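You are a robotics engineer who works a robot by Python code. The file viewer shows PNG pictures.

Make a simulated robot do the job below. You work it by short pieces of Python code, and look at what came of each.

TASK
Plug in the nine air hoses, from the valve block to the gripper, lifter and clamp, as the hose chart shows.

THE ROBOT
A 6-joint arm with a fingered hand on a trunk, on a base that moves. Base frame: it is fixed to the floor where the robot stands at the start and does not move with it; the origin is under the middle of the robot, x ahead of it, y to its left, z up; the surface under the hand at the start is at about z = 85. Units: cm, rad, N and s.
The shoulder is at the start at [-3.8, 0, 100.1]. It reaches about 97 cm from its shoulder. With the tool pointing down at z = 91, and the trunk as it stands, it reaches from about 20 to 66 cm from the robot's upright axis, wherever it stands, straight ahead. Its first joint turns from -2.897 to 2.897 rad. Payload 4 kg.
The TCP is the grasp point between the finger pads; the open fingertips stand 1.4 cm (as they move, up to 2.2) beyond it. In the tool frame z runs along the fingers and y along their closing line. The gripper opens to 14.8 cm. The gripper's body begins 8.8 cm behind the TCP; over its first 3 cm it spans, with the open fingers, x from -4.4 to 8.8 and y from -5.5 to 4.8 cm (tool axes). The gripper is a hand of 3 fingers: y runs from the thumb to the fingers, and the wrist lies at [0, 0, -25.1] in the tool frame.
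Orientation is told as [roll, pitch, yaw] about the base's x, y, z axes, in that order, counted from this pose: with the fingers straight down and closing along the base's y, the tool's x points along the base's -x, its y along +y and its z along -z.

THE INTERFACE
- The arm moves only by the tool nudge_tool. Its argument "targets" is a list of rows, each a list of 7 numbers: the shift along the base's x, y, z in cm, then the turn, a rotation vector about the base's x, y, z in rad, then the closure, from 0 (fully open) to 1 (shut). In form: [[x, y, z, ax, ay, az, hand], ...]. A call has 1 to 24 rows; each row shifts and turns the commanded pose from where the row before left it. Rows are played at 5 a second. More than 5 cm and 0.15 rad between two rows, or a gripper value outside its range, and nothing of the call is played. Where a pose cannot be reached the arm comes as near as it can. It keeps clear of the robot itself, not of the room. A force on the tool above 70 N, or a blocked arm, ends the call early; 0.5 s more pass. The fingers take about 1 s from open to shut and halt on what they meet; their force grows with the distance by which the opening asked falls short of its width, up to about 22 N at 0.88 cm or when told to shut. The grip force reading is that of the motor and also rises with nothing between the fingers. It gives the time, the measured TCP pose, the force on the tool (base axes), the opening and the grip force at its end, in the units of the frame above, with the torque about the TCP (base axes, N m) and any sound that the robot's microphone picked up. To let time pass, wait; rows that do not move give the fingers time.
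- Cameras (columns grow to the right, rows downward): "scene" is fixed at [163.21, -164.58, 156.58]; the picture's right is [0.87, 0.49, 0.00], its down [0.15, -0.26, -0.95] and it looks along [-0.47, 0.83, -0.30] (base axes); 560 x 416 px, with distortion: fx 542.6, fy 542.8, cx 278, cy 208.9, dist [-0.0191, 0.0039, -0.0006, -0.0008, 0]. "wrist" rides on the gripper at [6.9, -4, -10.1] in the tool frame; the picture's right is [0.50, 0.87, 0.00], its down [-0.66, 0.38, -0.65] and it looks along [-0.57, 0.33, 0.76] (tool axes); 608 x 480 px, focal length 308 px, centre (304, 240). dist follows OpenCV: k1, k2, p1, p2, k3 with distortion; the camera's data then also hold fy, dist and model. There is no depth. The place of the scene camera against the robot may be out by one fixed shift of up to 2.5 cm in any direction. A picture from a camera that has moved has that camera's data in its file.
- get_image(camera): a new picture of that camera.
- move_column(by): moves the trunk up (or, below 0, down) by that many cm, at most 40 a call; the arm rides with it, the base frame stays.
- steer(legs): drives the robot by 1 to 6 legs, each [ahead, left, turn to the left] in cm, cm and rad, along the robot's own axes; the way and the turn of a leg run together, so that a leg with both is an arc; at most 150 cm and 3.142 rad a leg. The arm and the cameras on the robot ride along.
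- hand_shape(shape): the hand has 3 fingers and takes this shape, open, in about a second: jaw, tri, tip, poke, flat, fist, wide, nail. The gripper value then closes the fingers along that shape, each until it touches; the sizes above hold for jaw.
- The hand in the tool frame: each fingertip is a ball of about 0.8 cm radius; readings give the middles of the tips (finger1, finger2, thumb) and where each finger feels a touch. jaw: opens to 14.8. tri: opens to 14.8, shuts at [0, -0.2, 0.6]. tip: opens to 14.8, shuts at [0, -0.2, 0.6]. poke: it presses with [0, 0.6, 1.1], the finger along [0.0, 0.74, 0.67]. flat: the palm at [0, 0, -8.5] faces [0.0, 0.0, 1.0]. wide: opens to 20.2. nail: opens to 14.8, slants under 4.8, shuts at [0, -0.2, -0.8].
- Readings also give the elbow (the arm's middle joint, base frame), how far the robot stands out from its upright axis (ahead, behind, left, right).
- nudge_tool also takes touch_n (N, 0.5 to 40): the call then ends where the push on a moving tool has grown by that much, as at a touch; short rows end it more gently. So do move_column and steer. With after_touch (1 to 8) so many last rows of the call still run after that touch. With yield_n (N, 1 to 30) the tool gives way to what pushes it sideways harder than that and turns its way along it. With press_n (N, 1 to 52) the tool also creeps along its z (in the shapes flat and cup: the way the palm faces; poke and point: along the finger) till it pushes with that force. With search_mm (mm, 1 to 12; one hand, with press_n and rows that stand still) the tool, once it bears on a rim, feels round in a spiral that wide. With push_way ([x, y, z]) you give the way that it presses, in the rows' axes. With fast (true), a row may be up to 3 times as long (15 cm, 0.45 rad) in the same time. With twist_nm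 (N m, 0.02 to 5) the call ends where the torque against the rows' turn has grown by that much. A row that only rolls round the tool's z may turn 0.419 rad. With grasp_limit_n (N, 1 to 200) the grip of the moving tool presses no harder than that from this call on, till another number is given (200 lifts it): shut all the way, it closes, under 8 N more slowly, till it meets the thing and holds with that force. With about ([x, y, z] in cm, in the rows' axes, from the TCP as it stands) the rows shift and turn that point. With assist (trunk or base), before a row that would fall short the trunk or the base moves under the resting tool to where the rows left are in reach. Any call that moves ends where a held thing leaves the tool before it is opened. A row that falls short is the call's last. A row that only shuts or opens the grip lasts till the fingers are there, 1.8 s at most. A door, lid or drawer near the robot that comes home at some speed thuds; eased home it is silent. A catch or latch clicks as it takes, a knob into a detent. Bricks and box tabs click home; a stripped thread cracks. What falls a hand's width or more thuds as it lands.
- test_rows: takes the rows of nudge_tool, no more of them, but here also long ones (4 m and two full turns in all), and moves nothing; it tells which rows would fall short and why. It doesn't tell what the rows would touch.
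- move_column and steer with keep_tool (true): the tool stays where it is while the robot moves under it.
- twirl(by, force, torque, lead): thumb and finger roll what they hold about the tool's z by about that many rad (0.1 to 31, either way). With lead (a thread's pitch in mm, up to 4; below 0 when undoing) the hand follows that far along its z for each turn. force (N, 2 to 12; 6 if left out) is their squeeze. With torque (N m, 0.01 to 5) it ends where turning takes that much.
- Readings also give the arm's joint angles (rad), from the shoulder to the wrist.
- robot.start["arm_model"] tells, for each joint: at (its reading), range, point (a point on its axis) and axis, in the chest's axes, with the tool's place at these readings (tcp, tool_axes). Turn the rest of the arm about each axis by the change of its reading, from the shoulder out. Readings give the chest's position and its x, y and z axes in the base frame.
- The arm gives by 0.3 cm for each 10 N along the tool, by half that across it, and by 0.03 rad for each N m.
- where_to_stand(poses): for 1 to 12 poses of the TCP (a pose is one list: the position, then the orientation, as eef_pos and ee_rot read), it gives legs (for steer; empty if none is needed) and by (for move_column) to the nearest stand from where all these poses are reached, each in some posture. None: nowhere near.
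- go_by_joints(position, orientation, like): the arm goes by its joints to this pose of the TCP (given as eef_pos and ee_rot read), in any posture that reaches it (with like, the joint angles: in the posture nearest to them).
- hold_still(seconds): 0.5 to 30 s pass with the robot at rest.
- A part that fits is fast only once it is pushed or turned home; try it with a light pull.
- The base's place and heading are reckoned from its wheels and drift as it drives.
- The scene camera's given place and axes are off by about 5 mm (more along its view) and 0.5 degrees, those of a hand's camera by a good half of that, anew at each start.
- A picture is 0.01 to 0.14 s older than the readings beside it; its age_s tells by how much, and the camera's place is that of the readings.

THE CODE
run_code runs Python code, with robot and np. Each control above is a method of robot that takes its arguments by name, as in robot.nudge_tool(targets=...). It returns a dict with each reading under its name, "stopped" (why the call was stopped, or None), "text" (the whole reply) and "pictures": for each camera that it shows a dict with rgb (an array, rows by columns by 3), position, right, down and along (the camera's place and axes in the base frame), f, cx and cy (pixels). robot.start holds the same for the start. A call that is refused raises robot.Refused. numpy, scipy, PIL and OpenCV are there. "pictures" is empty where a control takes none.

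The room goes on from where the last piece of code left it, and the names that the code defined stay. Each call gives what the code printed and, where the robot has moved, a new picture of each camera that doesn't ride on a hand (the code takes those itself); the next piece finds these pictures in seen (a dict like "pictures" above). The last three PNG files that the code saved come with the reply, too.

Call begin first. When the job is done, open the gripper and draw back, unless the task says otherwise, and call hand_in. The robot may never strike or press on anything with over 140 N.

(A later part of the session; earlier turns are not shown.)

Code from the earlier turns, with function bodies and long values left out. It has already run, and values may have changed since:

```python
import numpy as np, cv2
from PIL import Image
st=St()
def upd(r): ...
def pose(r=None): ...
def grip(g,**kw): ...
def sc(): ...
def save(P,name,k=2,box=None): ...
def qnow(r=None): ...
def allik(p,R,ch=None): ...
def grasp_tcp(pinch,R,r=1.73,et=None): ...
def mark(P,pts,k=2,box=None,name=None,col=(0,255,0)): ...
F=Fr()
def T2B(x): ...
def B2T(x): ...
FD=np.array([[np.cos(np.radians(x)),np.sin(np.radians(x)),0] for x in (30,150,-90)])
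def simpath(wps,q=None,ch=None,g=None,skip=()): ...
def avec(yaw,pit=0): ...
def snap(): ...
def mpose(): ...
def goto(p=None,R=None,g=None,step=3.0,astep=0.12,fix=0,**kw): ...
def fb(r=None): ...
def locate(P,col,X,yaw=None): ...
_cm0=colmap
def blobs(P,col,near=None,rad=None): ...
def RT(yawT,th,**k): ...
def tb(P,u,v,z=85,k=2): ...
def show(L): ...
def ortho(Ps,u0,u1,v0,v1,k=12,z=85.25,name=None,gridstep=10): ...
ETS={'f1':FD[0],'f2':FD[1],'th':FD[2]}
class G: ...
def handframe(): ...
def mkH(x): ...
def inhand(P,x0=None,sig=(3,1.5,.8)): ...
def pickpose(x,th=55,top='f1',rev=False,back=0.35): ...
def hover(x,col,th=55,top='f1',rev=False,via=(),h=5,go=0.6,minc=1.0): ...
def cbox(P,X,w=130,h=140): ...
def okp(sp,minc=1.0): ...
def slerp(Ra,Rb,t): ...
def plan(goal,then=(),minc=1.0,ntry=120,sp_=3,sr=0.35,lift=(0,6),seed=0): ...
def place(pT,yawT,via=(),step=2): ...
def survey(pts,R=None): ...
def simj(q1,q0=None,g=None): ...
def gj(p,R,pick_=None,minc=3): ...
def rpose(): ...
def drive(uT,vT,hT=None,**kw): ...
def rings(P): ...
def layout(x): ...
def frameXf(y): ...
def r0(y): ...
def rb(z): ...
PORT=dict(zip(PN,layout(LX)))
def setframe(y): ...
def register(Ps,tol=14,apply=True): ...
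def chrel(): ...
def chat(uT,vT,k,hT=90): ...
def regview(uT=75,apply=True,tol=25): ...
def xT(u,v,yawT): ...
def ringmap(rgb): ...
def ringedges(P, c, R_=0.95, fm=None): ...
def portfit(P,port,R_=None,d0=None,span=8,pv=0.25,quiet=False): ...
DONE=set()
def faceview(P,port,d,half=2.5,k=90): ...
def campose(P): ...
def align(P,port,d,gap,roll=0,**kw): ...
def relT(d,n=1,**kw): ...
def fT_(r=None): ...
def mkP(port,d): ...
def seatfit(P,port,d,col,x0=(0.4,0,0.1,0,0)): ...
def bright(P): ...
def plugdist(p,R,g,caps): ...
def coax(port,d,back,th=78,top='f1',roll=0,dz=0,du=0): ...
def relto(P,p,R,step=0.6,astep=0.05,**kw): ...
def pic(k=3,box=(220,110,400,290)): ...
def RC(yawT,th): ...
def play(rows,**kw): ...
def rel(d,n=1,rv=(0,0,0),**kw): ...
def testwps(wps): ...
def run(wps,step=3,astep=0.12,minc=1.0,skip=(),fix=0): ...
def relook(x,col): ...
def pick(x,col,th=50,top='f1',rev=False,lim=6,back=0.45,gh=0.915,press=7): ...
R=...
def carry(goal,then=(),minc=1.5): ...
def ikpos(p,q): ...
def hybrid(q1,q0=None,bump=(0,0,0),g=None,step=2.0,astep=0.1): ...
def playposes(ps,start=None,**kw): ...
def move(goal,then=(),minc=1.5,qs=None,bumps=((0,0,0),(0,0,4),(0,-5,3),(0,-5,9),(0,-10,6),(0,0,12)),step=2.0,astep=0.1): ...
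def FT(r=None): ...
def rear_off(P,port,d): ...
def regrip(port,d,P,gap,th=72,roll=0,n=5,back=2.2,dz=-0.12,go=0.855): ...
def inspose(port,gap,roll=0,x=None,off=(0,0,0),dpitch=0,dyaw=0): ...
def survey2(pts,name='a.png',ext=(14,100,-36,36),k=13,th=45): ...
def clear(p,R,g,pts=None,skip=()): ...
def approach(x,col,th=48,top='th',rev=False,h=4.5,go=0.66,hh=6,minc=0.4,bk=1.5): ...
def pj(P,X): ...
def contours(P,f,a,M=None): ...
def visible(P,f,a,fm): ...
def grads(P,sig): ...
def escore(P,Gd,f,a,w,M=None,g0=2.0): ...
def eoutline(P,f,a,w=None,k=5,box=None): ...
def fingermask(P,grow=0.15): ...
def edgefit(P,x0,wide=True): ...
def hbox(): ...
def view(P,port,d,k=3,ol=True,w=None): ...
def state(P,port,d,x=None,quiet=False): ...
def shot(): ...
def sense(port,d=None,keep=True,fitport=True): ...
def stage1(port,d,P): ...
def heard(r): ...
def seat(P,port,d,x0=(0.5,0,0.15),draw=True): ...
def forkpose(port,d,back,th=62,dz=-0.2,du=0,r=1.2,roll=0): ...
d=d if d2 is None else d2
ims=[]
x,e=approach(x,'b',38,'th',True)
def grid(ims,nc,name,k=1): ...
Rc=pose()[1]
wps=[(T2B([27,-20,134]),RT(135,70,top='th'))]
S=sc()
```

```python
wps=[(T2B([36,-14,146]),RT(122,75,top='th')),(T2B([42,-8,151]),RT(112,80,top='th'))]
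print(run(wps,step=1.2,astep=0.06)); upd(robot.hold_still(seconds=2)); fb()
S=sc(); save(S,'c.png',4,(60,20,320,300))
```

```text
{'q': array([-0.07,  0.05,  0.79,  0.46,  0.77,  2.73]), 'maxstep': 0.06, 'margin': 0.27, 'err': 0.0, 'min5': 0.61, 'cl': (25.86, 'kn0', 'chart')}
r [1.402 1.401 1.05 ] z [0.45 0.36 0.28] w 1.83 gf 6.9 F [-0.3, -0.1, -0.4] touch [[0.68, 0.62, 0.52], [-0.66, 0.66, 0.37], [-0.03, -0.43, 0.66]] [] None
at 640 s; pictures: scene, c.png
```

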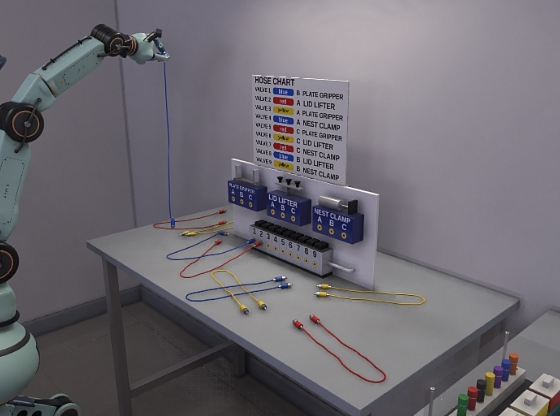

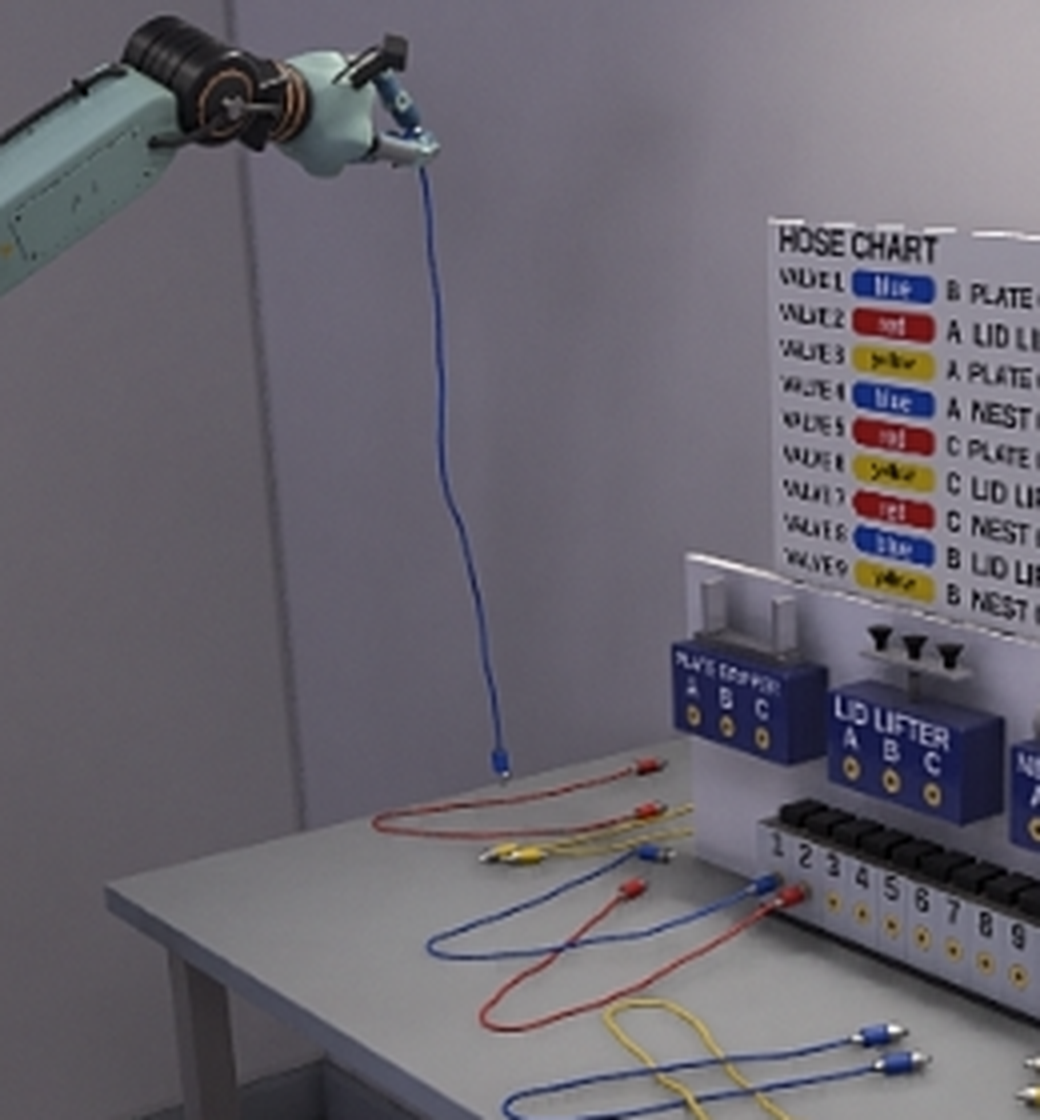

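```python
wps=[(T2B([62,-9,150]),RT(95,85,top='th')),(T2B([83,-5,148]),RT(80,90,top='th'))]
print(run(wps,step=0.9,astep=0.05)); upd(robot.hold_still(seconds=8)); fb()
ims=[]
for i in range(3):
    upd(robot.hold_still(seconds=0.5)); ims.append(mark(sc(),[T2B([83,-5,85])-F.t*0],3,(150,150,330,300)))
grid(ims,3,'a.png')
```

```text
{'q': array([0.67, 0.24, 0.8 , 1.06, 0.57, 2.3 ]), 'maxstep': 0.03, 'margin': 0.3, 'err': 0.0, 'min5': 0.57, 'cl': (14.9, 'tip1', 'chart')}
r [1.402 1.401 1.05 ] z [0.45 0.36 0.28] w 1.83 gf 7.1 F [-1.0, 0.1, -1.0] touch [[0.79, 0.52, 0.5], [-0.68, 0.6, 0.31], None] [] None
at 669 s; pictures: scene, a.png
```

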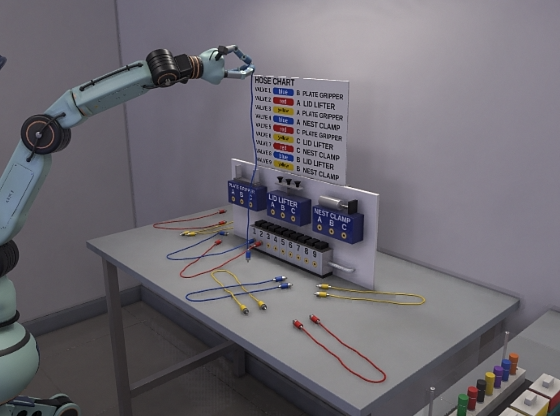

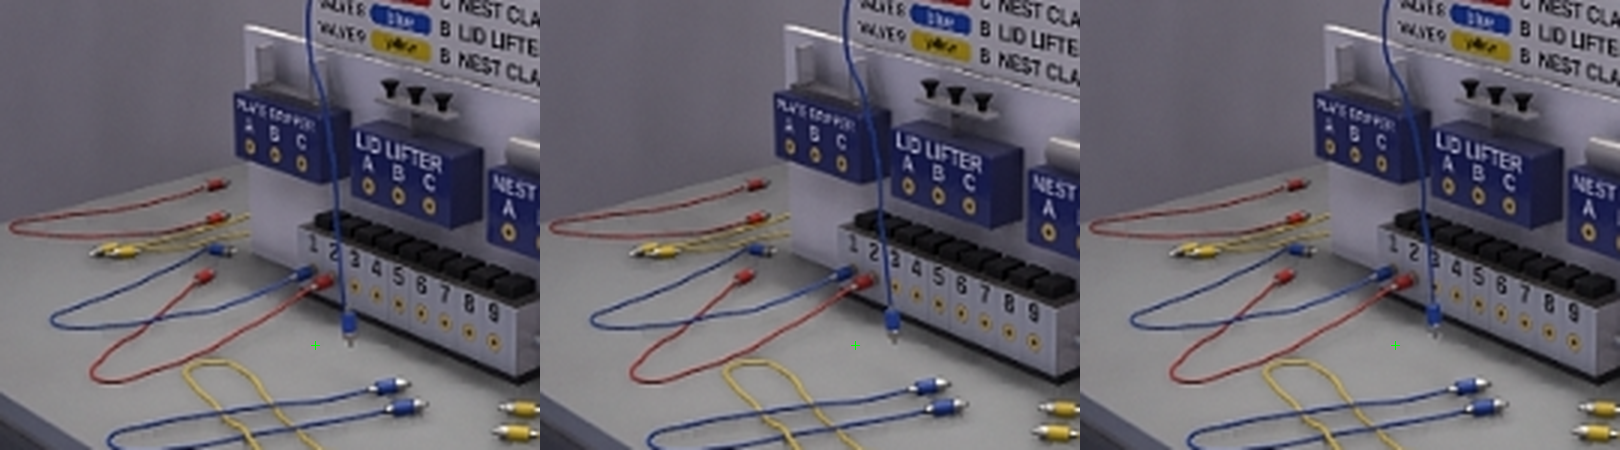

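```python
wps=[(T2B([83,-5,144.5]),RT(80,88,top='th')),(T2B([82,-12,138]),RT(80,80,top='th')),(T2B([76,-20,126]),RT(80,68,top='th'))]
print(run(wps,step=1.2,astep=0.06)); fb()
S=sc(); save(S,'c.png',4,(100,100,340,320))
R=RT(-5,G.th,top='th'); pe=grasp_tcp(T2B([40,-24,85.85]),R,1.5,ETS['th'])
print(qnow(),allik(pe,R),allik(T2B([58,-24,102]),R))
```

```text
Traceback (most recent call last):
  File "code96", line 3, in <module>
    print(run(wps,step=1.2,astep=0.06)); fb()
          ~~~^^^^^^^^^^^^^^^^^^^^^^^^^
  File "code63", line 21, in run
    t=testwps(wps); assert t.startswith('every row is in reach'),t
                           ~~~~~~~~~~~~^^^^^^^^^^^^^^^^^^^^^^^^^
AssertionError: would fall short: row 3 (row 3: the arm would meet the robot's body; short by 2.9 cm and 0.035 rad; the last pose is in reach with the trunk moved by 10.0 cm; with assist the robot looks for a place from which the rows are in reach)
fingertips at the last pose, as now bent (base frame): [[65.8, -38.2, 125.3], [63.5, -37.1, 125.3], [64.9, -37.2, 126.9]]
at 674 s; pictures: scene
```

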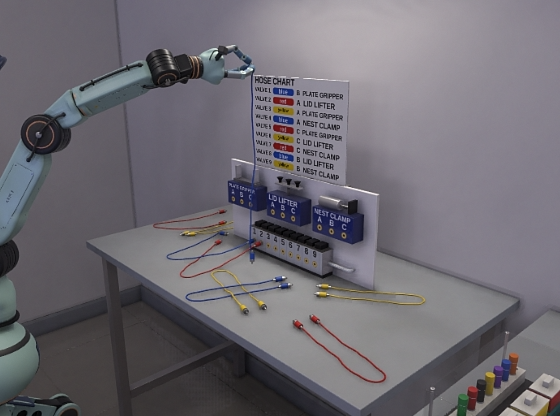

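```python
wps=[(T2B([83,-5,144.5]),RT(80,88,top='th')),(T2B([82,-12,138]),RT(80,78,top='th')),(T2B([74,-18,126]),RT(70,55,top='th'))]
print(run(wps,step=1.2,astep=0.06)); fb()
S=sc(); save(S,'c.png',4,(100,100,340,320))
R=RT(-5,G.th,top='th'); pe=grasp_tcp(T2B([40,-24,85.85]),R,1.5,ETS['th'])
print(qnow(),allik(pe,R),allik(T2B([58,-24,102]),R))
```

```text
{'q': array([ 0.49, -0.21,  1.61,  0.29,  0.62,  2.9 ]), 'maxstep': 0.09, 'margin': 0.1, 'err': 0.0, 'min5': 0.54, 'cl': (14.82, 'tip1', 'chart')}
r [1.402 1.401 1.05 ] z [0.45 0.36 0.28] w 1.83 gf 7.5 F [0.0, -1.4, -0.2] touch [[0.73, 0.54, 0.55], [-0.71, 0.59, 0.44], None] [] None
[ 0.496 -0.215  1.606  0.3    0.632  2.892] [array([-0.546,  0.542,  1.532,  2.512, -1.392,  2.489]), array([-0.546,  0.542,  1.532, -0.63 ,  1.391, -0.652])] [array([-0.238,  0.184,  1.625,  2.463, -1.426,  2.095]), array([-0.238,  0.184,  1.625, -0.679,  1.426, -1.047])]
at 686 s; pictures: scene, c.png
```

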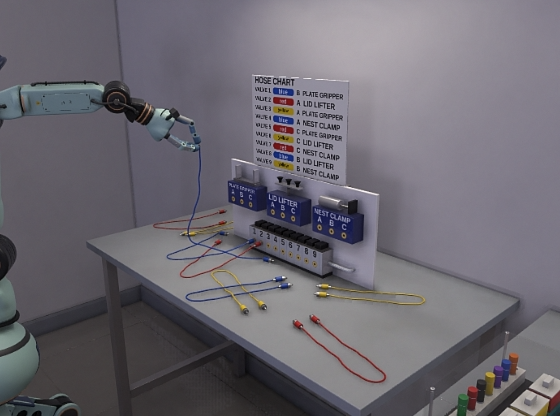

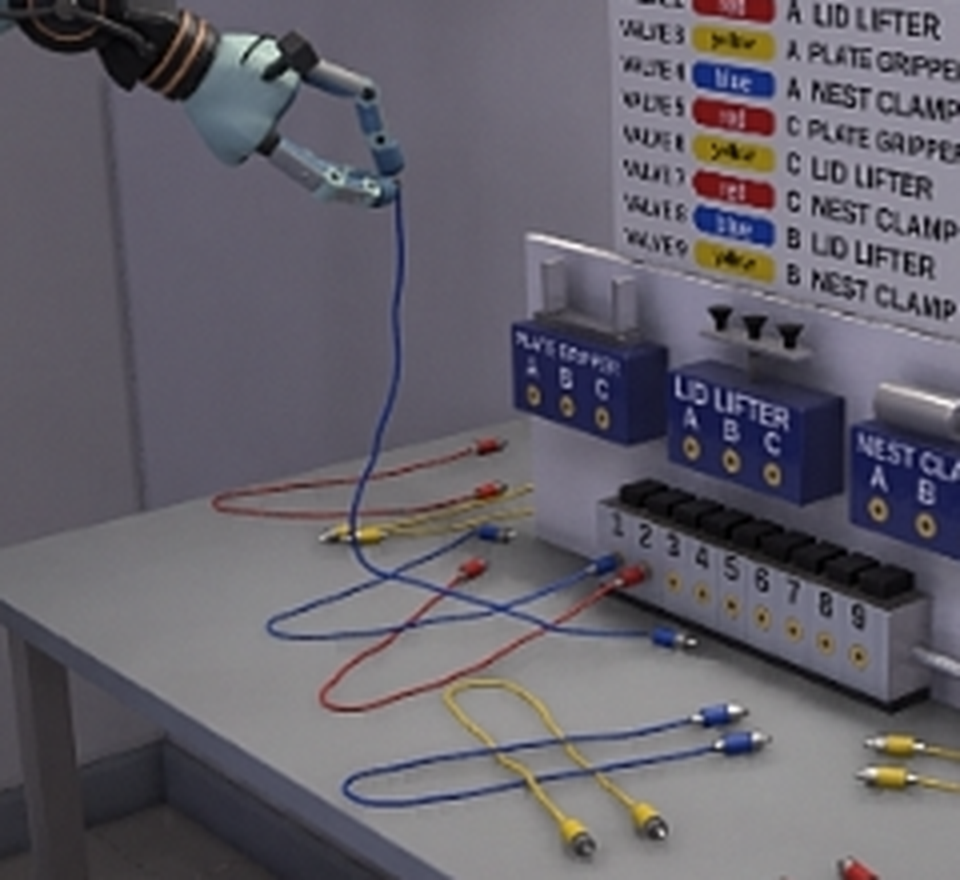

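```python
R=RT(-5,G.th,top='th'); g=(T2B([56,-23,104]),R); q=[s for s in allik(*g) if s[4]<0][0]
ps,cl,bad,up=hybrid(q); print(cl,bad,up)
for p,Rr in ps[::4]: print(B2T(p).round(1),(Rr[:,2]@F.R).round(2),((Rr@FD[2])@F.R).round(2))
move(g,qs=[q],astep=0.07); fb()
def lay(pT,yawT,slide=5):
    R=RT(yawT+(180 if G.rev else 0),G.th,top=G.top); a=F.R@avec(np.radians(yawT))
    p=grasp_tcp(T2B([pT[0],pT[1],85.85]),R,1.5,ETS[G.top])
    run([(p-a*slide+[0,0,2.0],R),(p+[0,0,1.3],R)],step=1.5,minc=0.2)
    r=rel([0,0,-1.8],6,touch_n=1.5); print('down',mpose()[0]-p); fb()
    st.g=0.8; rel([0,0,0.2],1); rel([0,0,0],2); rel([0,0,6],3)
lay((40,-24),175)
S=sc(); save(S,'c.png',4,(80,160,340,330))
```

```text
(17.29, 'tip0', 'table') 0 -0.3300473350121068
[ 73.3 -18.4 125.5] [ 0.26  0.8  -0.54] [0.23 0.5  0.84]
[ 70.7 -19.1 122.3] [ 0.26  0.87 -0.42] [0.36 0.31 0.88]
[ 68.2 -19.8 119.1] [ 0.32  0.88 -0.34] [0.48 0.15 0.86]
[ 65.6 -20.4 115.9] [ 0.42  0.84 -0.34] [0.57 0.05 0.82]
[ 63.  -21.1 112.7] [ 0.52  0.74 -0.43] [ 0.64 -0.01  0.77]
[ 60.5 -21.8 109.6] [ 0.63  0.54 -0.56] [ 0.68 -0.03  0.73]
[ 57.9 -22.5 106.4] [ 0.67  0.23 -0.7 ] [ 0.73 -0.05  0.68]
move [-0.28  0.21  1.53  2.47 -1.5   2.08] (17.29, 'tip0', 'table') (0, 0, 0) cost 6.4 up -0.33
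r [1.402 1.401 1.05 ] z [0.45 0.36 0.28] w 1.82 gf 7.4 F [1.1, 0.1, -0.1] touch [[0.66, 0.56, 0.4], [-0.73, 0.65, 0.48], None] [] None
down [ 0.074  0.07  -0.168]
r [1.414 1.401 1.05 ] z [0.33 0.36 0.28] w 1.9 gf 6.6 F [-0.3, -0.1, 0.7] touch [[0.74, 0.46, 0.44], [-0.7, 0.53, 0.53], [-0.01, -0.54, 0.56]] [] stopped in row 6: the force on the tool changed by as much as was asked; the commanded pose now lies on the row's line, as far along as the tool got
at 704 s; pictures: scene, c.png
```

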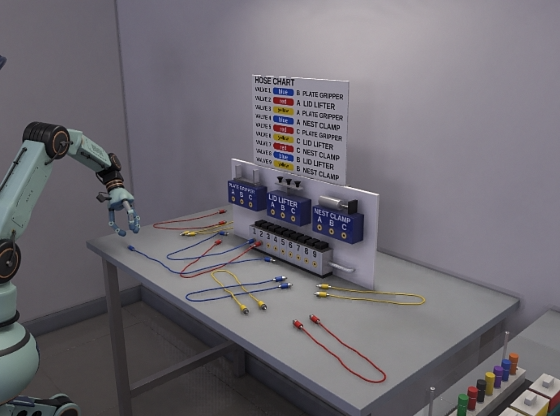

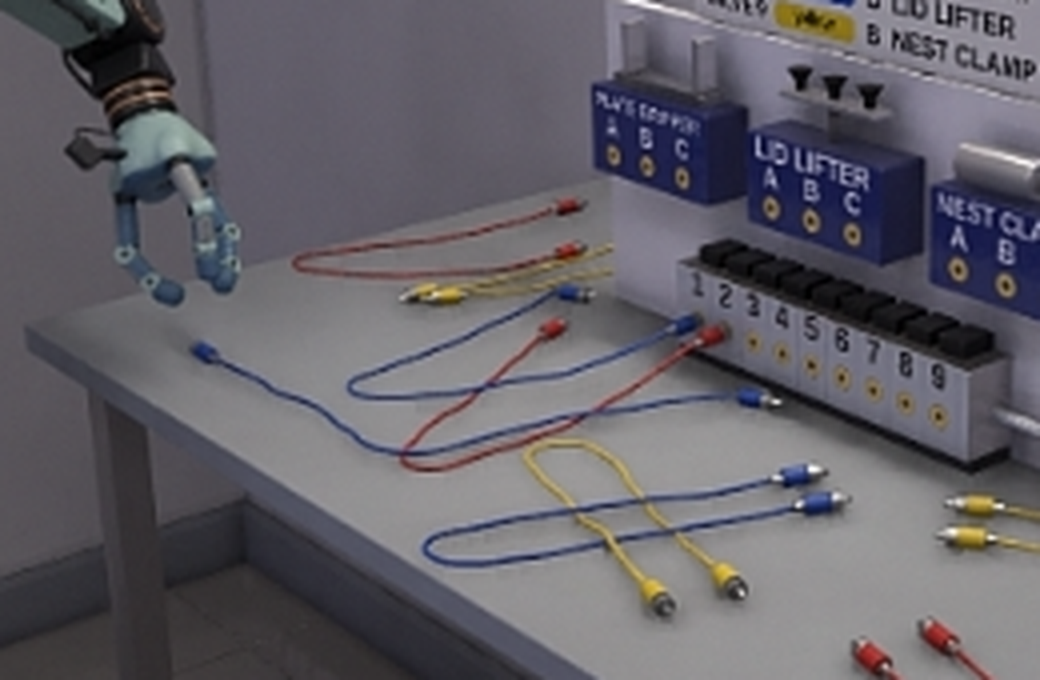

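```python
def engage(port,P,d):
    for tr in range(3):
        P,d=stage1(port,d,P); fT,aT=state(P,port,d,quiet=True)
        if -fT[1]>0.6:
            rr=fT-aT*2.4; c=np.clip(-np.array([rr[0],0,rr[2]])*0.7,-.15,.15) if -fT[1]<0.8 else np.zeros(3)
            r=relT(c+[0,-fT[1]-0.35,0],4,touch_n=3); rel([0,0,0],2); P,d=sense(port,d); fT,aT=state(P,port,d,quiet=True)
        if -fT[1]<0.78: break
        print('   not in; again'); relT([0,-0.9,0],3); P,d=sense(port,d,keep=False)
    else: raise AssertionError('no engagement')
    for i in range(2):
        if -FT()[1]>3.0: break
        r=relT([0,0.2,0],2); rel([0,0,0],2); print('   deeper F',FT().round(1))
    return P,d
def pushhome(port,d,thf=60):
    st.g=0.82; rel([0,0,0],1); relT([0,-1.3,0.05],3)
    P=snap(); d2=portfit(P,port,0.92,d,pv=0.06,quiet=True); d=d if d2 is None else d2; xs,q_=seat(P,port,d)
    assert q_>0.85 and 0.2<xs[0]<0.95,'plug not seen in the port'
    f,a=mkP(port,d)(xs); c=B2T(f-a*3.0)-PORT[port]-d
    p1,R1=forkpose(port,d,-c[1]+0.75,thf,dz=c[2]-0.1,du=c[0]); relto(P,p1,R1,step=0.3,astep=0.06)
    P=snap(); d2=portfit(P,port,0.92,d,pv=0.12,quiet=True); d=d if d2 is None else d2
    p1,R1=forkpose(port,d,-c[1]+0.75,thf,dz=c[2]-0.1,du=c[0]); e_=p1-campose(P)[0]
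    st.g=0.935; rel(e_,1,grasp_limit_n=8); rel([0,0,0],1)
    rest=np.array([-c[0],0,-c[2]-0.08]); snapd=False; log=[]
    for i in range(11):
        step=np.array([0,0.25,0.])
        if i>=1: step+=rest*0.5; rest=rest*0.5
        r=relT(step,2); log.append(round(float(-FT()[1]),1))
        if heard(r): log.append(heard(r)); snapd='snap' in r['text']
        if snapd or -FT()[1]>24 or r['stopped']: break
    if snapd and -FT()[1]<17: r=relT([0,0.2,0],2); log.append(round(float(-FT()[1]),1))
    print('   push',log,r['stopped']); pic(3,hbox())
    relT([0,-1.4,0],4); grip(0.82)
    P=snap(); d2=portfit(P,port,0.92,d,pv=0.12,quiet=True); d=d if d2 is None else d2; xs,q_=seat(P,port,d)
    if snapd: DONE.add(port)
    return d,snapd
def leave():
    relT([0,-1.5,2.5],3); relT([0,-4,5],3)
def toport(port,hi=0.5):
    move(inspose(port,6,off=(0,0,hi)),[inspose(port,0.0),forkpose(port,np.zeros(3),3.4,60)],minc=1.0,astep=0.08); fb(); shot()
    run([inspose(port,2.7,off=(0.1,0.2,0.2))],step=1,minc=0.2)
    return sense(port,keep=False)
grip(0.8); move((T2B([50,-16,108]),RC(95,45)),step=3)
upd(robot.move_column(by=-6)); drive(59,-62,90); P=regview(78)
L=[locate(P,'b',X) for X in blobs(P,'b',T2B([83,0,85]),6)]; show(L)
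```

```text
move [-0.05 -0.16  1.96  0.06  0.36  2.  ] (6.27, 'tip0', 'table') (0, 0, 0) cost 6.4 up -0.53
robot at T [ 58.717 -62.186] 89.6 [55.0, 31.7, 35.6, 26.0] None
register n 16 shift at panel [-0.087 -0.026  0.   ] dz 0.067 dyaw 0.12 rms 0.19
T [80.6   3.68] yawT 30.7 e 0.071
at 718 s; pictures: scene
```

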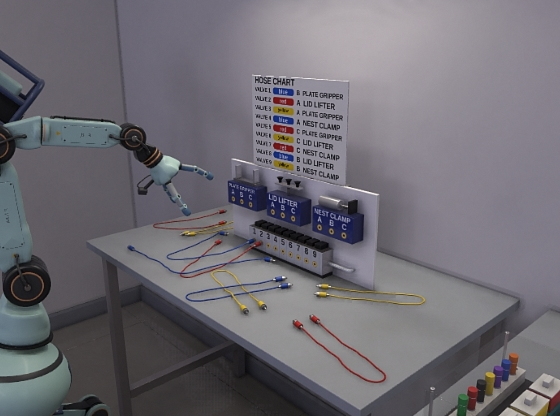

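```python
Ps=survey2([(82,-6,104)],ext=(60,110,-30,14),k=18)
for th in (48,):
    pg,Rg=pickpose(xT(80.6,3.68,31),th,'th'); print(clear(pg,Rg,0.82,skip=('table',)))
```

```text
move [0.42 0.   1.67 0.18 0.48 1.98] (5.8, 'tip2', 'lift') (0, 0, 0) cost 4.1 up -0.71
b T [80.64  3.96] yawT 30.7 e 0.06
b T [94.49 -3.89] yawT 65.5 e 0.054
b T [99.11 -5.92] yawT 65.2 e 0.049
y T [107.86   2.57] yawT -143.4 e 0.01
(-0.37, 'prox1', 'v2')
at 727 s; pictures: scene, a.png
```

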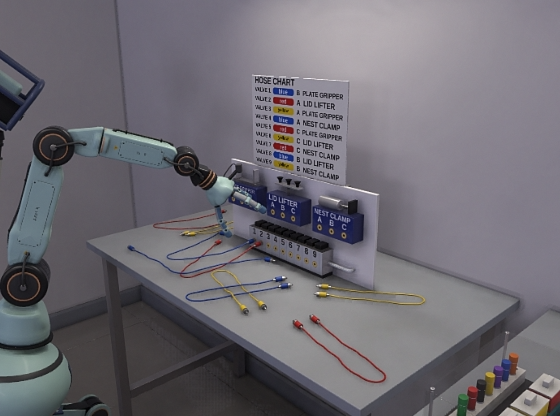

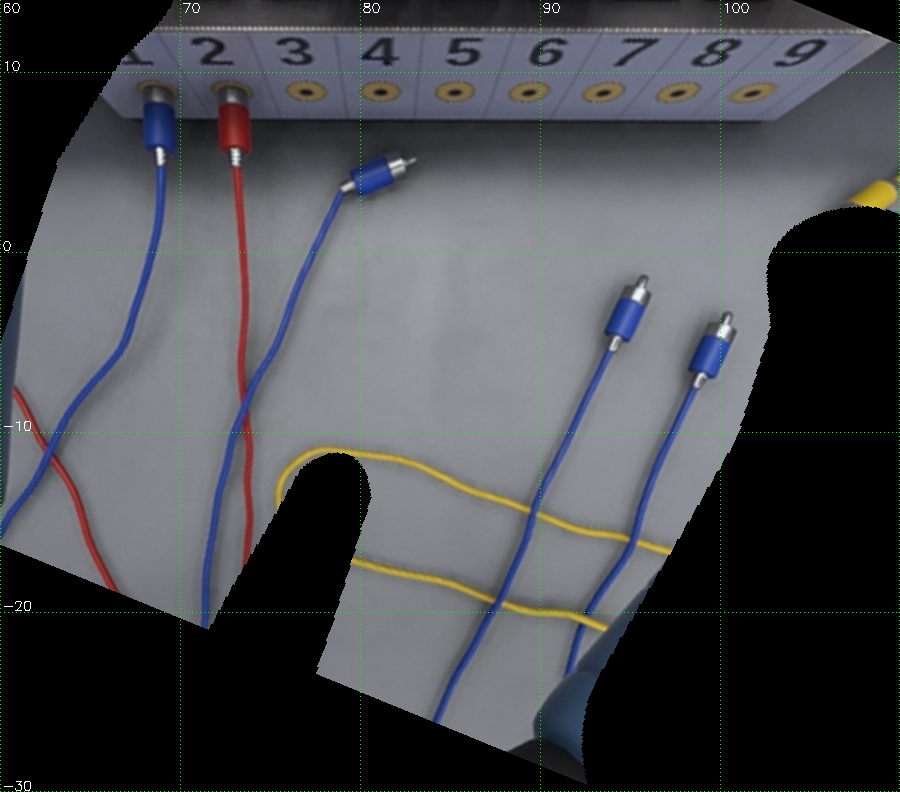

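```python
def hosepts(P,col,c,rad=2.0,z=85.3):
    cm=(_cm0(P['rgb'],col)>0.5)&(fingermask(P,0.1)>0); ys,xs=np.where(cm)
    D=((xs-P['cx'])/P['f'])[:,None]*P['right']+((ys-P['cy'])/P['f'])[:,None]*P['down']+P['along']
    X=B2T(P['position']+D*((z-P['position'][2])/D[:,2])[:,None]); X=X[np.linalg.norm(X[:,:2]-np.array(c)[:2],axis=1)<rad]
    m=X.mean(0); dvec=np.linalg.svd(X[:,:2]-m[:2],full_matrices=False)[2][0]
    return m,np.degrees(np.arctan2(dvec[1],dvec[0]))%180
def nipdrag(c,yawT,path,col,th=40,zc=85.3):
    R=RT(yawT,th,top='th'); pp=lambda c,z: grasp_tcp(T2B([c[0],c[1],z]),R,1.0,ETS['th'])
    grip(0.85,grasp_limit_n=8)
    move((pp(c,95)-3*R[:,2],R),then=[(pp(c,86),R)],step=3,astep=0.13); run([(pp(c,89),R)],minc=0.3)
    P=snap(); m,an=hosepts(P,col,c,1.5,zc); print('hose at',m,an); ims.append(mark(P,[T2B(m)],2,(200,100,420,340)))
    pt=campose(P)[0]; e_=pp(m,87.2)-pt; rel(e_,3)
    r=rel([0,0,-2.0],7,touch_n=3); print(B2T(mpose()[0]),r['force']); 
    grip(1.0); r=rel([0,0,-0.4],4,touch_n=3); fb()
    for dlt in path:
        r=relT(list(dlt)+[0],int(np.linalg.norm(dlt)/0.7)+1); fb(); ims.append(mark(snap(),[],2,(200,100,420,340)))
    grip(0.8); rel([0,0,4],3)
ims=[]
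m,an=hosepts(Ps[0],'b',(77.6,0.4),1.5,85.5); print(m,an)
nipdrag(m,75,[(1.5,-4),(2.5,-4.5)],'b',zc=85.5)
grid(ims,3,'a.png')
```

```text
[77.74   0.501 85.5  ] 65.26845436019477
move [0.32 0.14 1.6  0.19 0.5  2.97] (5.08, 'kn2', 'lift') (0, 0, 0) cost 52.4 up -0.72
Traceback (most recent call last):
  File "code101", line 21, in <module>
    nipdrag(m,75,[(1.5,-4),(2.5,-4.5)],'b',zc=85.5)
    ~~~~~~~^^^^^^^^^^^^^^^^^^^^^^^^^^^^^^^^^^^^^^^^
  File "code101", line 11, in nipdrag
    move((pp(c,95)-3*R[:,2],R),then=[(pp(c,86),R)],step=3,astep=0.13); run([(pp(c,89),R)],minc=0.3)
    ~~~~^^^^^^^^^^^^^^^^^^^^^^^^^^^^^^^^^^^^^^^^^^^^^^^^^^^^^^^^^^^^^
  File "code72", line 41, in move
    assert c<50,'next steps infeasible'
           ^^^^
AssertionError: next steps infeasible
at 730 s; pictures: scene
```

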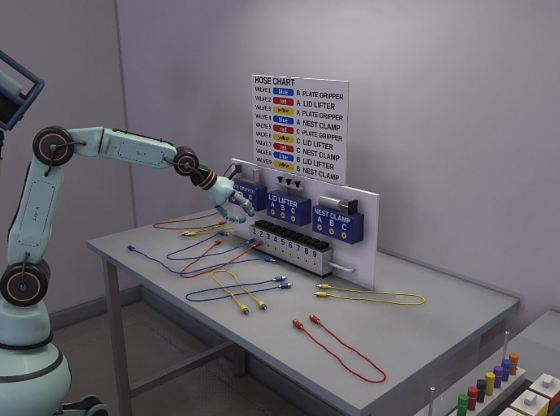

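```python
nipdrag(m,86,[(1.5,-4),(2.5,-4.5)],'b',th=42,zc=85.5)
grid(ims,3,'a.png')
```

```text
move [0.4  0.15 1.62 0.59 0.53 2.43] (5.29, 'tip2', 'lift') (0, 0, 0) cost 1.2 up -0.72
hose at [76.933 -0.653 85.5  ] 105.82598023141323
[77.14  -0.815 86.839] [-0.1, 0.9, 2.8]
r [0.703 0.689 0.37 ] z [0.77 0.74 0.71] w 0.0 gf 8.5 F [-0.6, -0.6, 1.0] touch None [] stopped in row 4: the force on the tool changed by as much as was asked; the commanded pose now lies on the row's line, as far along as the tool got
r [0.703 0.689 0.37 ] z [0.77 0.74 0.71] w 0.0 gf 8.2 F [-0.9, 0.5, 0.5] touch None [] None
r [0.703 0.689 0.37 ] z [0.77 0.74 0.71] w 0.0 gf 7.2 F [0.3, 0.8, 0.0] touch None [] None
at 747 s; pictures: scene, a.png
```

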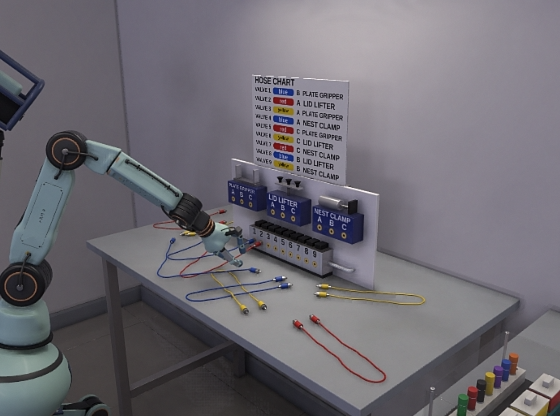

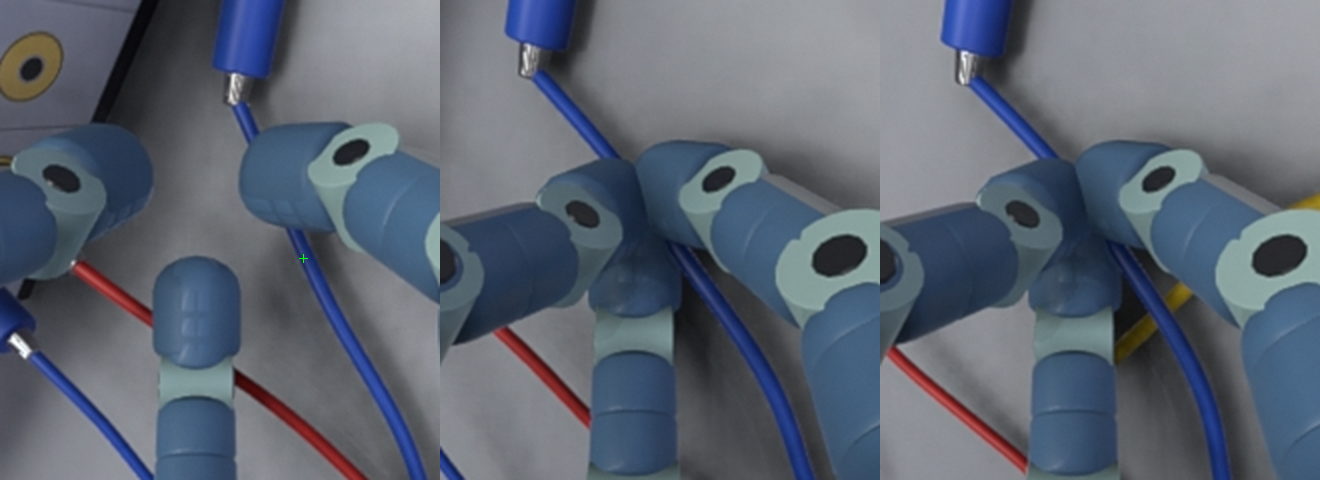

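```python
rel([0,0,4],2); grip(0.5); P=snap(); L=[locate(P,'b',X) for X in blobs(P,'b',T2B([84,-5,85]),5)]; show(L)
mark(P,[],name='b.png');
```

```text
T [84.14 -5.24] yawT 25.9 e 0.056
at 748 s; pictures: scene, b.png
```

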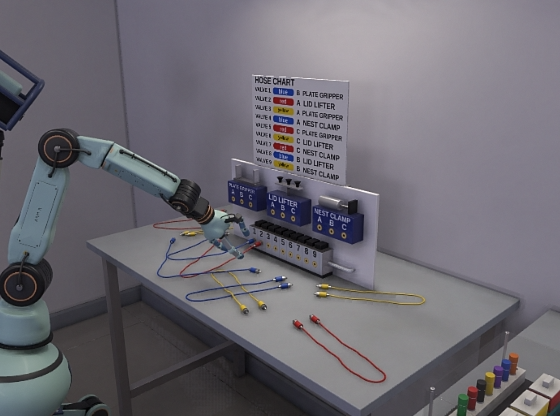

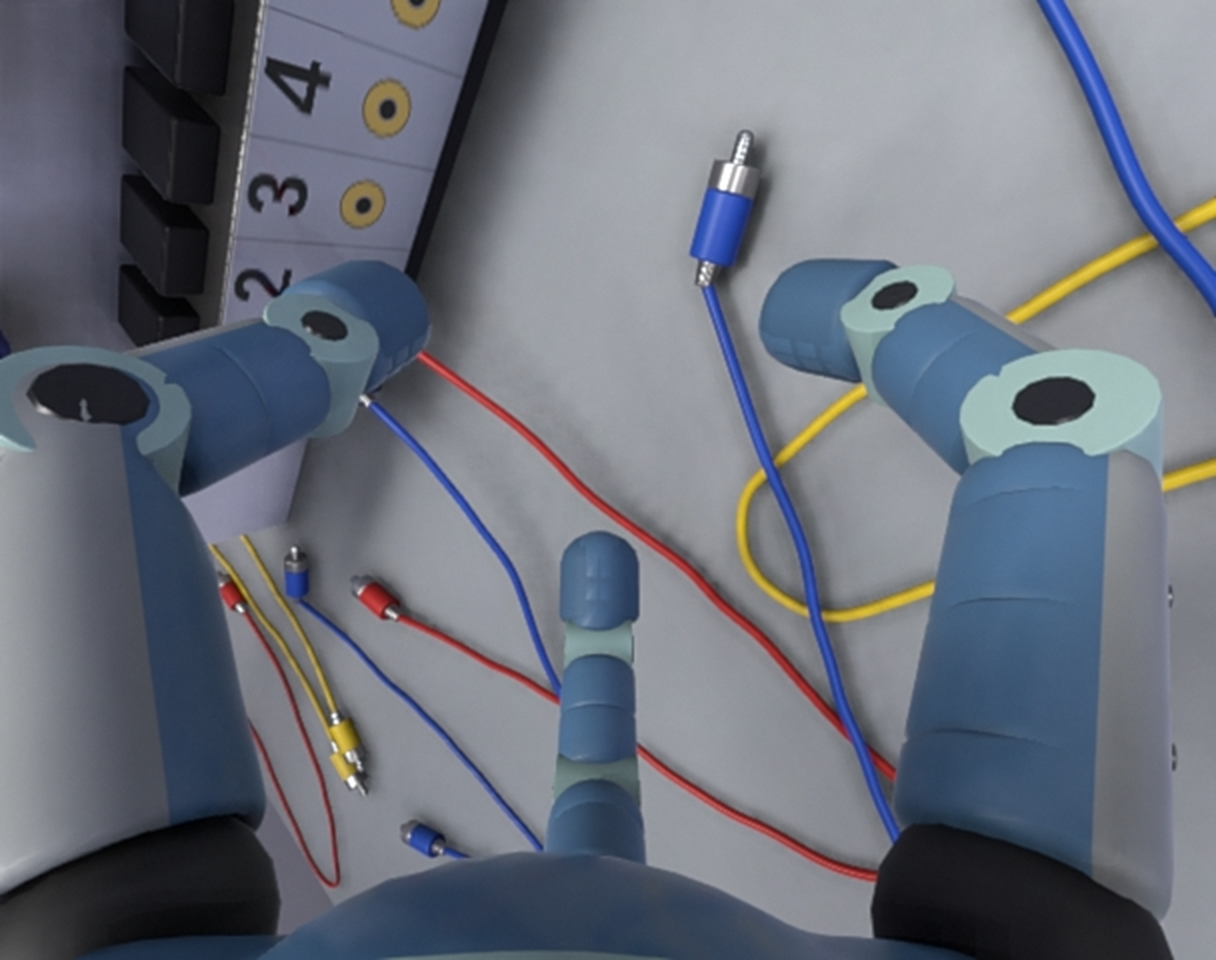

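```python
ims=[]
x,e=approach(L[0][0],'b'); assert e<0.15
pick(x,'b',48,'th',back=0.4)
rel([0,0,4],3)
P,d=toport('v4')
P,d=engage('v4',P,d); fb()
grid(ims,4,'a.png')
```

```text
move [ 0.06  0.15  1.73  2.13 -0.85  1.69] (7.39, 'tip0', 'table') (0, 0, 0) cost 3.6 up -0.6
T [84.02 -5.3 ] yawT 26.5 e 0.08
corr [0.056 0.019 0.   ]
touch at [-0.014  0.114  0.139]
press [-0.051  0.099  0.099] [0.5, -0.8, 3.1]
r [1.731 1.556 1.62 ] z [0.67 0.56 0.56] w 1.68 gf 0.0 F [0.4, -0.2, 1.0] touch [[0.84, 0.84, 0.72], [-0.83, 0.96, 0.87], None] [] None
low [ 0.102  0.007 -0.025] [0.3, 0.1, 3.7]
   inhand [ 2.213 -0.03  -0.18  -0.045  0.033] 108
r [1.519 1.424 1.051] z [0.51 0.55 0.47] w 1.43 gf 0.0 F [-0.7, -0.7, -0.2] touch [[0.76, 0.53, 0.54], [-0.76, 0.74, 0.6], None] [] None
r [1.507 1.636 1.52 ] z [0.54 0.72 0.62] w 1.22 gf 0.1 F [-0.6, 0.0, -0.1] touch [[0.75, 0.77, 0.76], [-0.81, 1.02, 0.7], None] [] None
   inhand [ 2.286  0.    -0.352 -0.054 -0.022] 137
Traceback (most recent call last):
  File "code104", line 4, in <module>
    pick(x,'b',48,'th',back=0.4)
    ~~~~^^^^^^^^^^^^^^^^^^^^^^^^
  File "code66", line 10, in pick
    def pick(x,col,th=50,top='f1',rev=False,lim=6,back=0.45,gh=0.915,press=7): return _pick(x,col,th,top,rev,lim,back,gh,press)
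                                                                                      ~~~~~^^^^^^^^^^^^^^^^^^^^^^^^^^^^^^^^^^^^
  File "code65", line 18, in pick
    assert r['gripper_width']>1.0 and r['finger_force']>2,'no hold'
           ^^^^^^^^^^^^^^^^^^^^^^^^^^^^^^^^^^^^^^^^^^^^^^
AssertionError: no hold
at 767 s; pictures: scene
```

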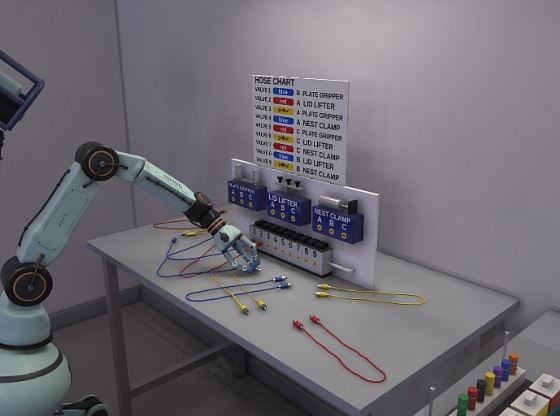

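```python
rel([0,0,-1.2],5,touch_n=1.5); grip(0.8); rel([0,0,4],3); grip(0.66)
def pick(x,col,th=48,top='th',rev=False,lim=6,back=0.4,press=6):
    G.th,G.top,G.col,G.rev=th,top,col,rev; G.x=np.array([1.75+back,0,0,0,0])
    pg,Rg=pickpose(x,th,top,rev,back)
    grip(0.82,grasp_limit_n=3)
    run([(pg+[0,0,1.6],Rg)],fix=1,minc=0.2,skip=('table',))
    P=snap(); x2,e=locate(P,col,x[:2],x[2])
    if e<0.12 and np.linalg.norm(x2[:2]-x[:2])<0.6:
        pg2,_=pickpose(np.r_[x2[:2],x[2]],th,top,rev,back); c=pg2-campose(P)[0]; c[2]=0
        if np.linalg.norm(c)>0.06: rel(c,1)
    r=rel([0,0,-2.1],7,touch_n=1.5); dz=(mpose()[0]-pg); print('touch at',dz.round(2),r.get('touch'))
    if dz[2]>0.35 or not r['stopped']:
        r=rel([0,0,-0.9],6,touch_n=3); dz=(mpose()[0]-pg); print('touch at',dz.round(2),r.get('touch'))
    assert dz[2]<0.5,'bad touch'
    st.g=0.885; r=rel([0,0,0],1)
    if r['finger_force']<1: r=grip(0.93)
    if r['finger_force']<1: r=grip(1.0)
    r=rel([0,0,-0.7],7,touch_n=press); print('low',(mpose()[0]-pg).round(2),r['force'],r['finger_force'])
    r=grip(max(st.g,0.92),grasp_limit_n=lim)
    r=rel([0,0,1.0],4); fb(); shot()
    assert r['gripper_width']>1.0 and r['finger_force']>2,'no hold'
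ims=[]
x,e=relook(x,'b'); assert e<0.15
pick(x,'b')
grid(ims,4,'a.png')
```

```text
T [83.68 -5.56] yawT 27.6 e 0.061
touch at [-0.   -0.04  0.1 ] [None, [-1.53, 1.42, 1.48], None]
low [0.07 0.   0.02] [0.8, 0.9, 2.3] 3.6
r [1.275 1.442 0.618] z [0.58 0.6  0.46] w 0.51 gf 6.0 F [-0.2, -0.5, -0.7] touch [[0.68, 0.61, 0.72], [-0.75, 0.79, 0.71], [-0.05, -0.07, 0.9]] [] None
   inhand [ 2.344  0.038 -0.334  0.092 -0.156] 50
Traceback (most recent call last):
  File "code105", line 25, in <module>
    pick(x,'b')
    ~~~~^^^^^^^
  File "code105", line 22, in pick
    assert r['gripper_width']>1.0 and r['finger_force']>2,'no hold'
           ^^^^^^^^^^^^^^^^^^^^^^^^^^^^^^^^^^^^^^^^^^^^^^
AssertionError: no hold
at 783 s; pictures: scene
```

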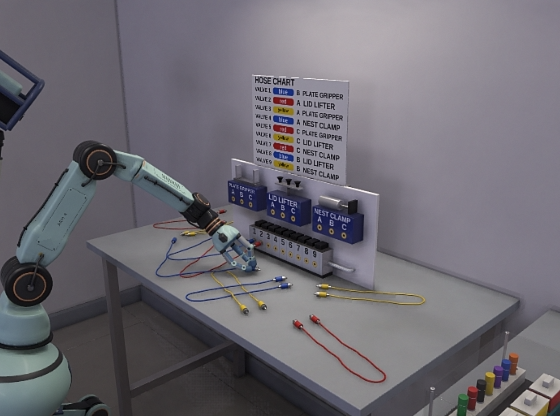

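```python
pic(3,hbox())
rel([0,0,-1.2],5,touch_n=1.5); grip(0.8); rel([0,0,4],3); grip(0.66)
x,e=relook(x,'b'); pg,Rg=pickpose(x,48,'th',False,0.4)
grip(0.82,grasp_limit_n=3); run([(pg+[0,0,1.6],Rg)],fix=1,minc=0.2,skip=('table',))
r=rel([0,0,-2.1],7,touch_n=1.5); print((mpose()[0]-pg).round(2)); fb()
r=rel([0,0,-0.2],2); print((mpose()[0]-pg).round(2)); fb(); shot()
st.g=0.89; r=rel([0,0,0],1); fb(); shot()
grid(ims,4,'a.png')
```

```text
T [83.99 -5.45] yawT 31.8 e 0.064
[-0.03 -0.11  0.22]
r [2.12  2.068 2.25 ] z [0.59 0.58 0.62] w 2.72 gf 0.1 F [0.0, 0.1, 2.3] touch [[1.66, 1.4, 1.4], [-1.76, 1.52, 1.33], None] [] stopped in row 7: the force on the tool changed by as much as was asked; the commanded pose now lies on the row's line, as far along as the tool got
[ 0.04 -0.15  0.08]
r [2.026 2.088 2.25 ] z [0.69 0.59 0.62] w 2.71 gf 0.1 F [0.5, 0.2, 3.1] touch [[2.01, 1.63, 1.19], [-2.02, 1.6, 1.07], None] [] None
   inhand [ 2.224  0.012 -0.282  0.022  0.029] 113
r [1.512 1.53  1.371] z [0.53 0.62 0.53] w 1.72 gf 0.1 F [0.1, 0.1, 0.5] touch [[0.65, 0.77, 0.62], [-0.67, 0.79, 0.53], None] [] None
   inhand [ 2.357 -0.025 -0.179 -0.063  0.019] 128
at 793 s; pictures: scene, a.png
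```

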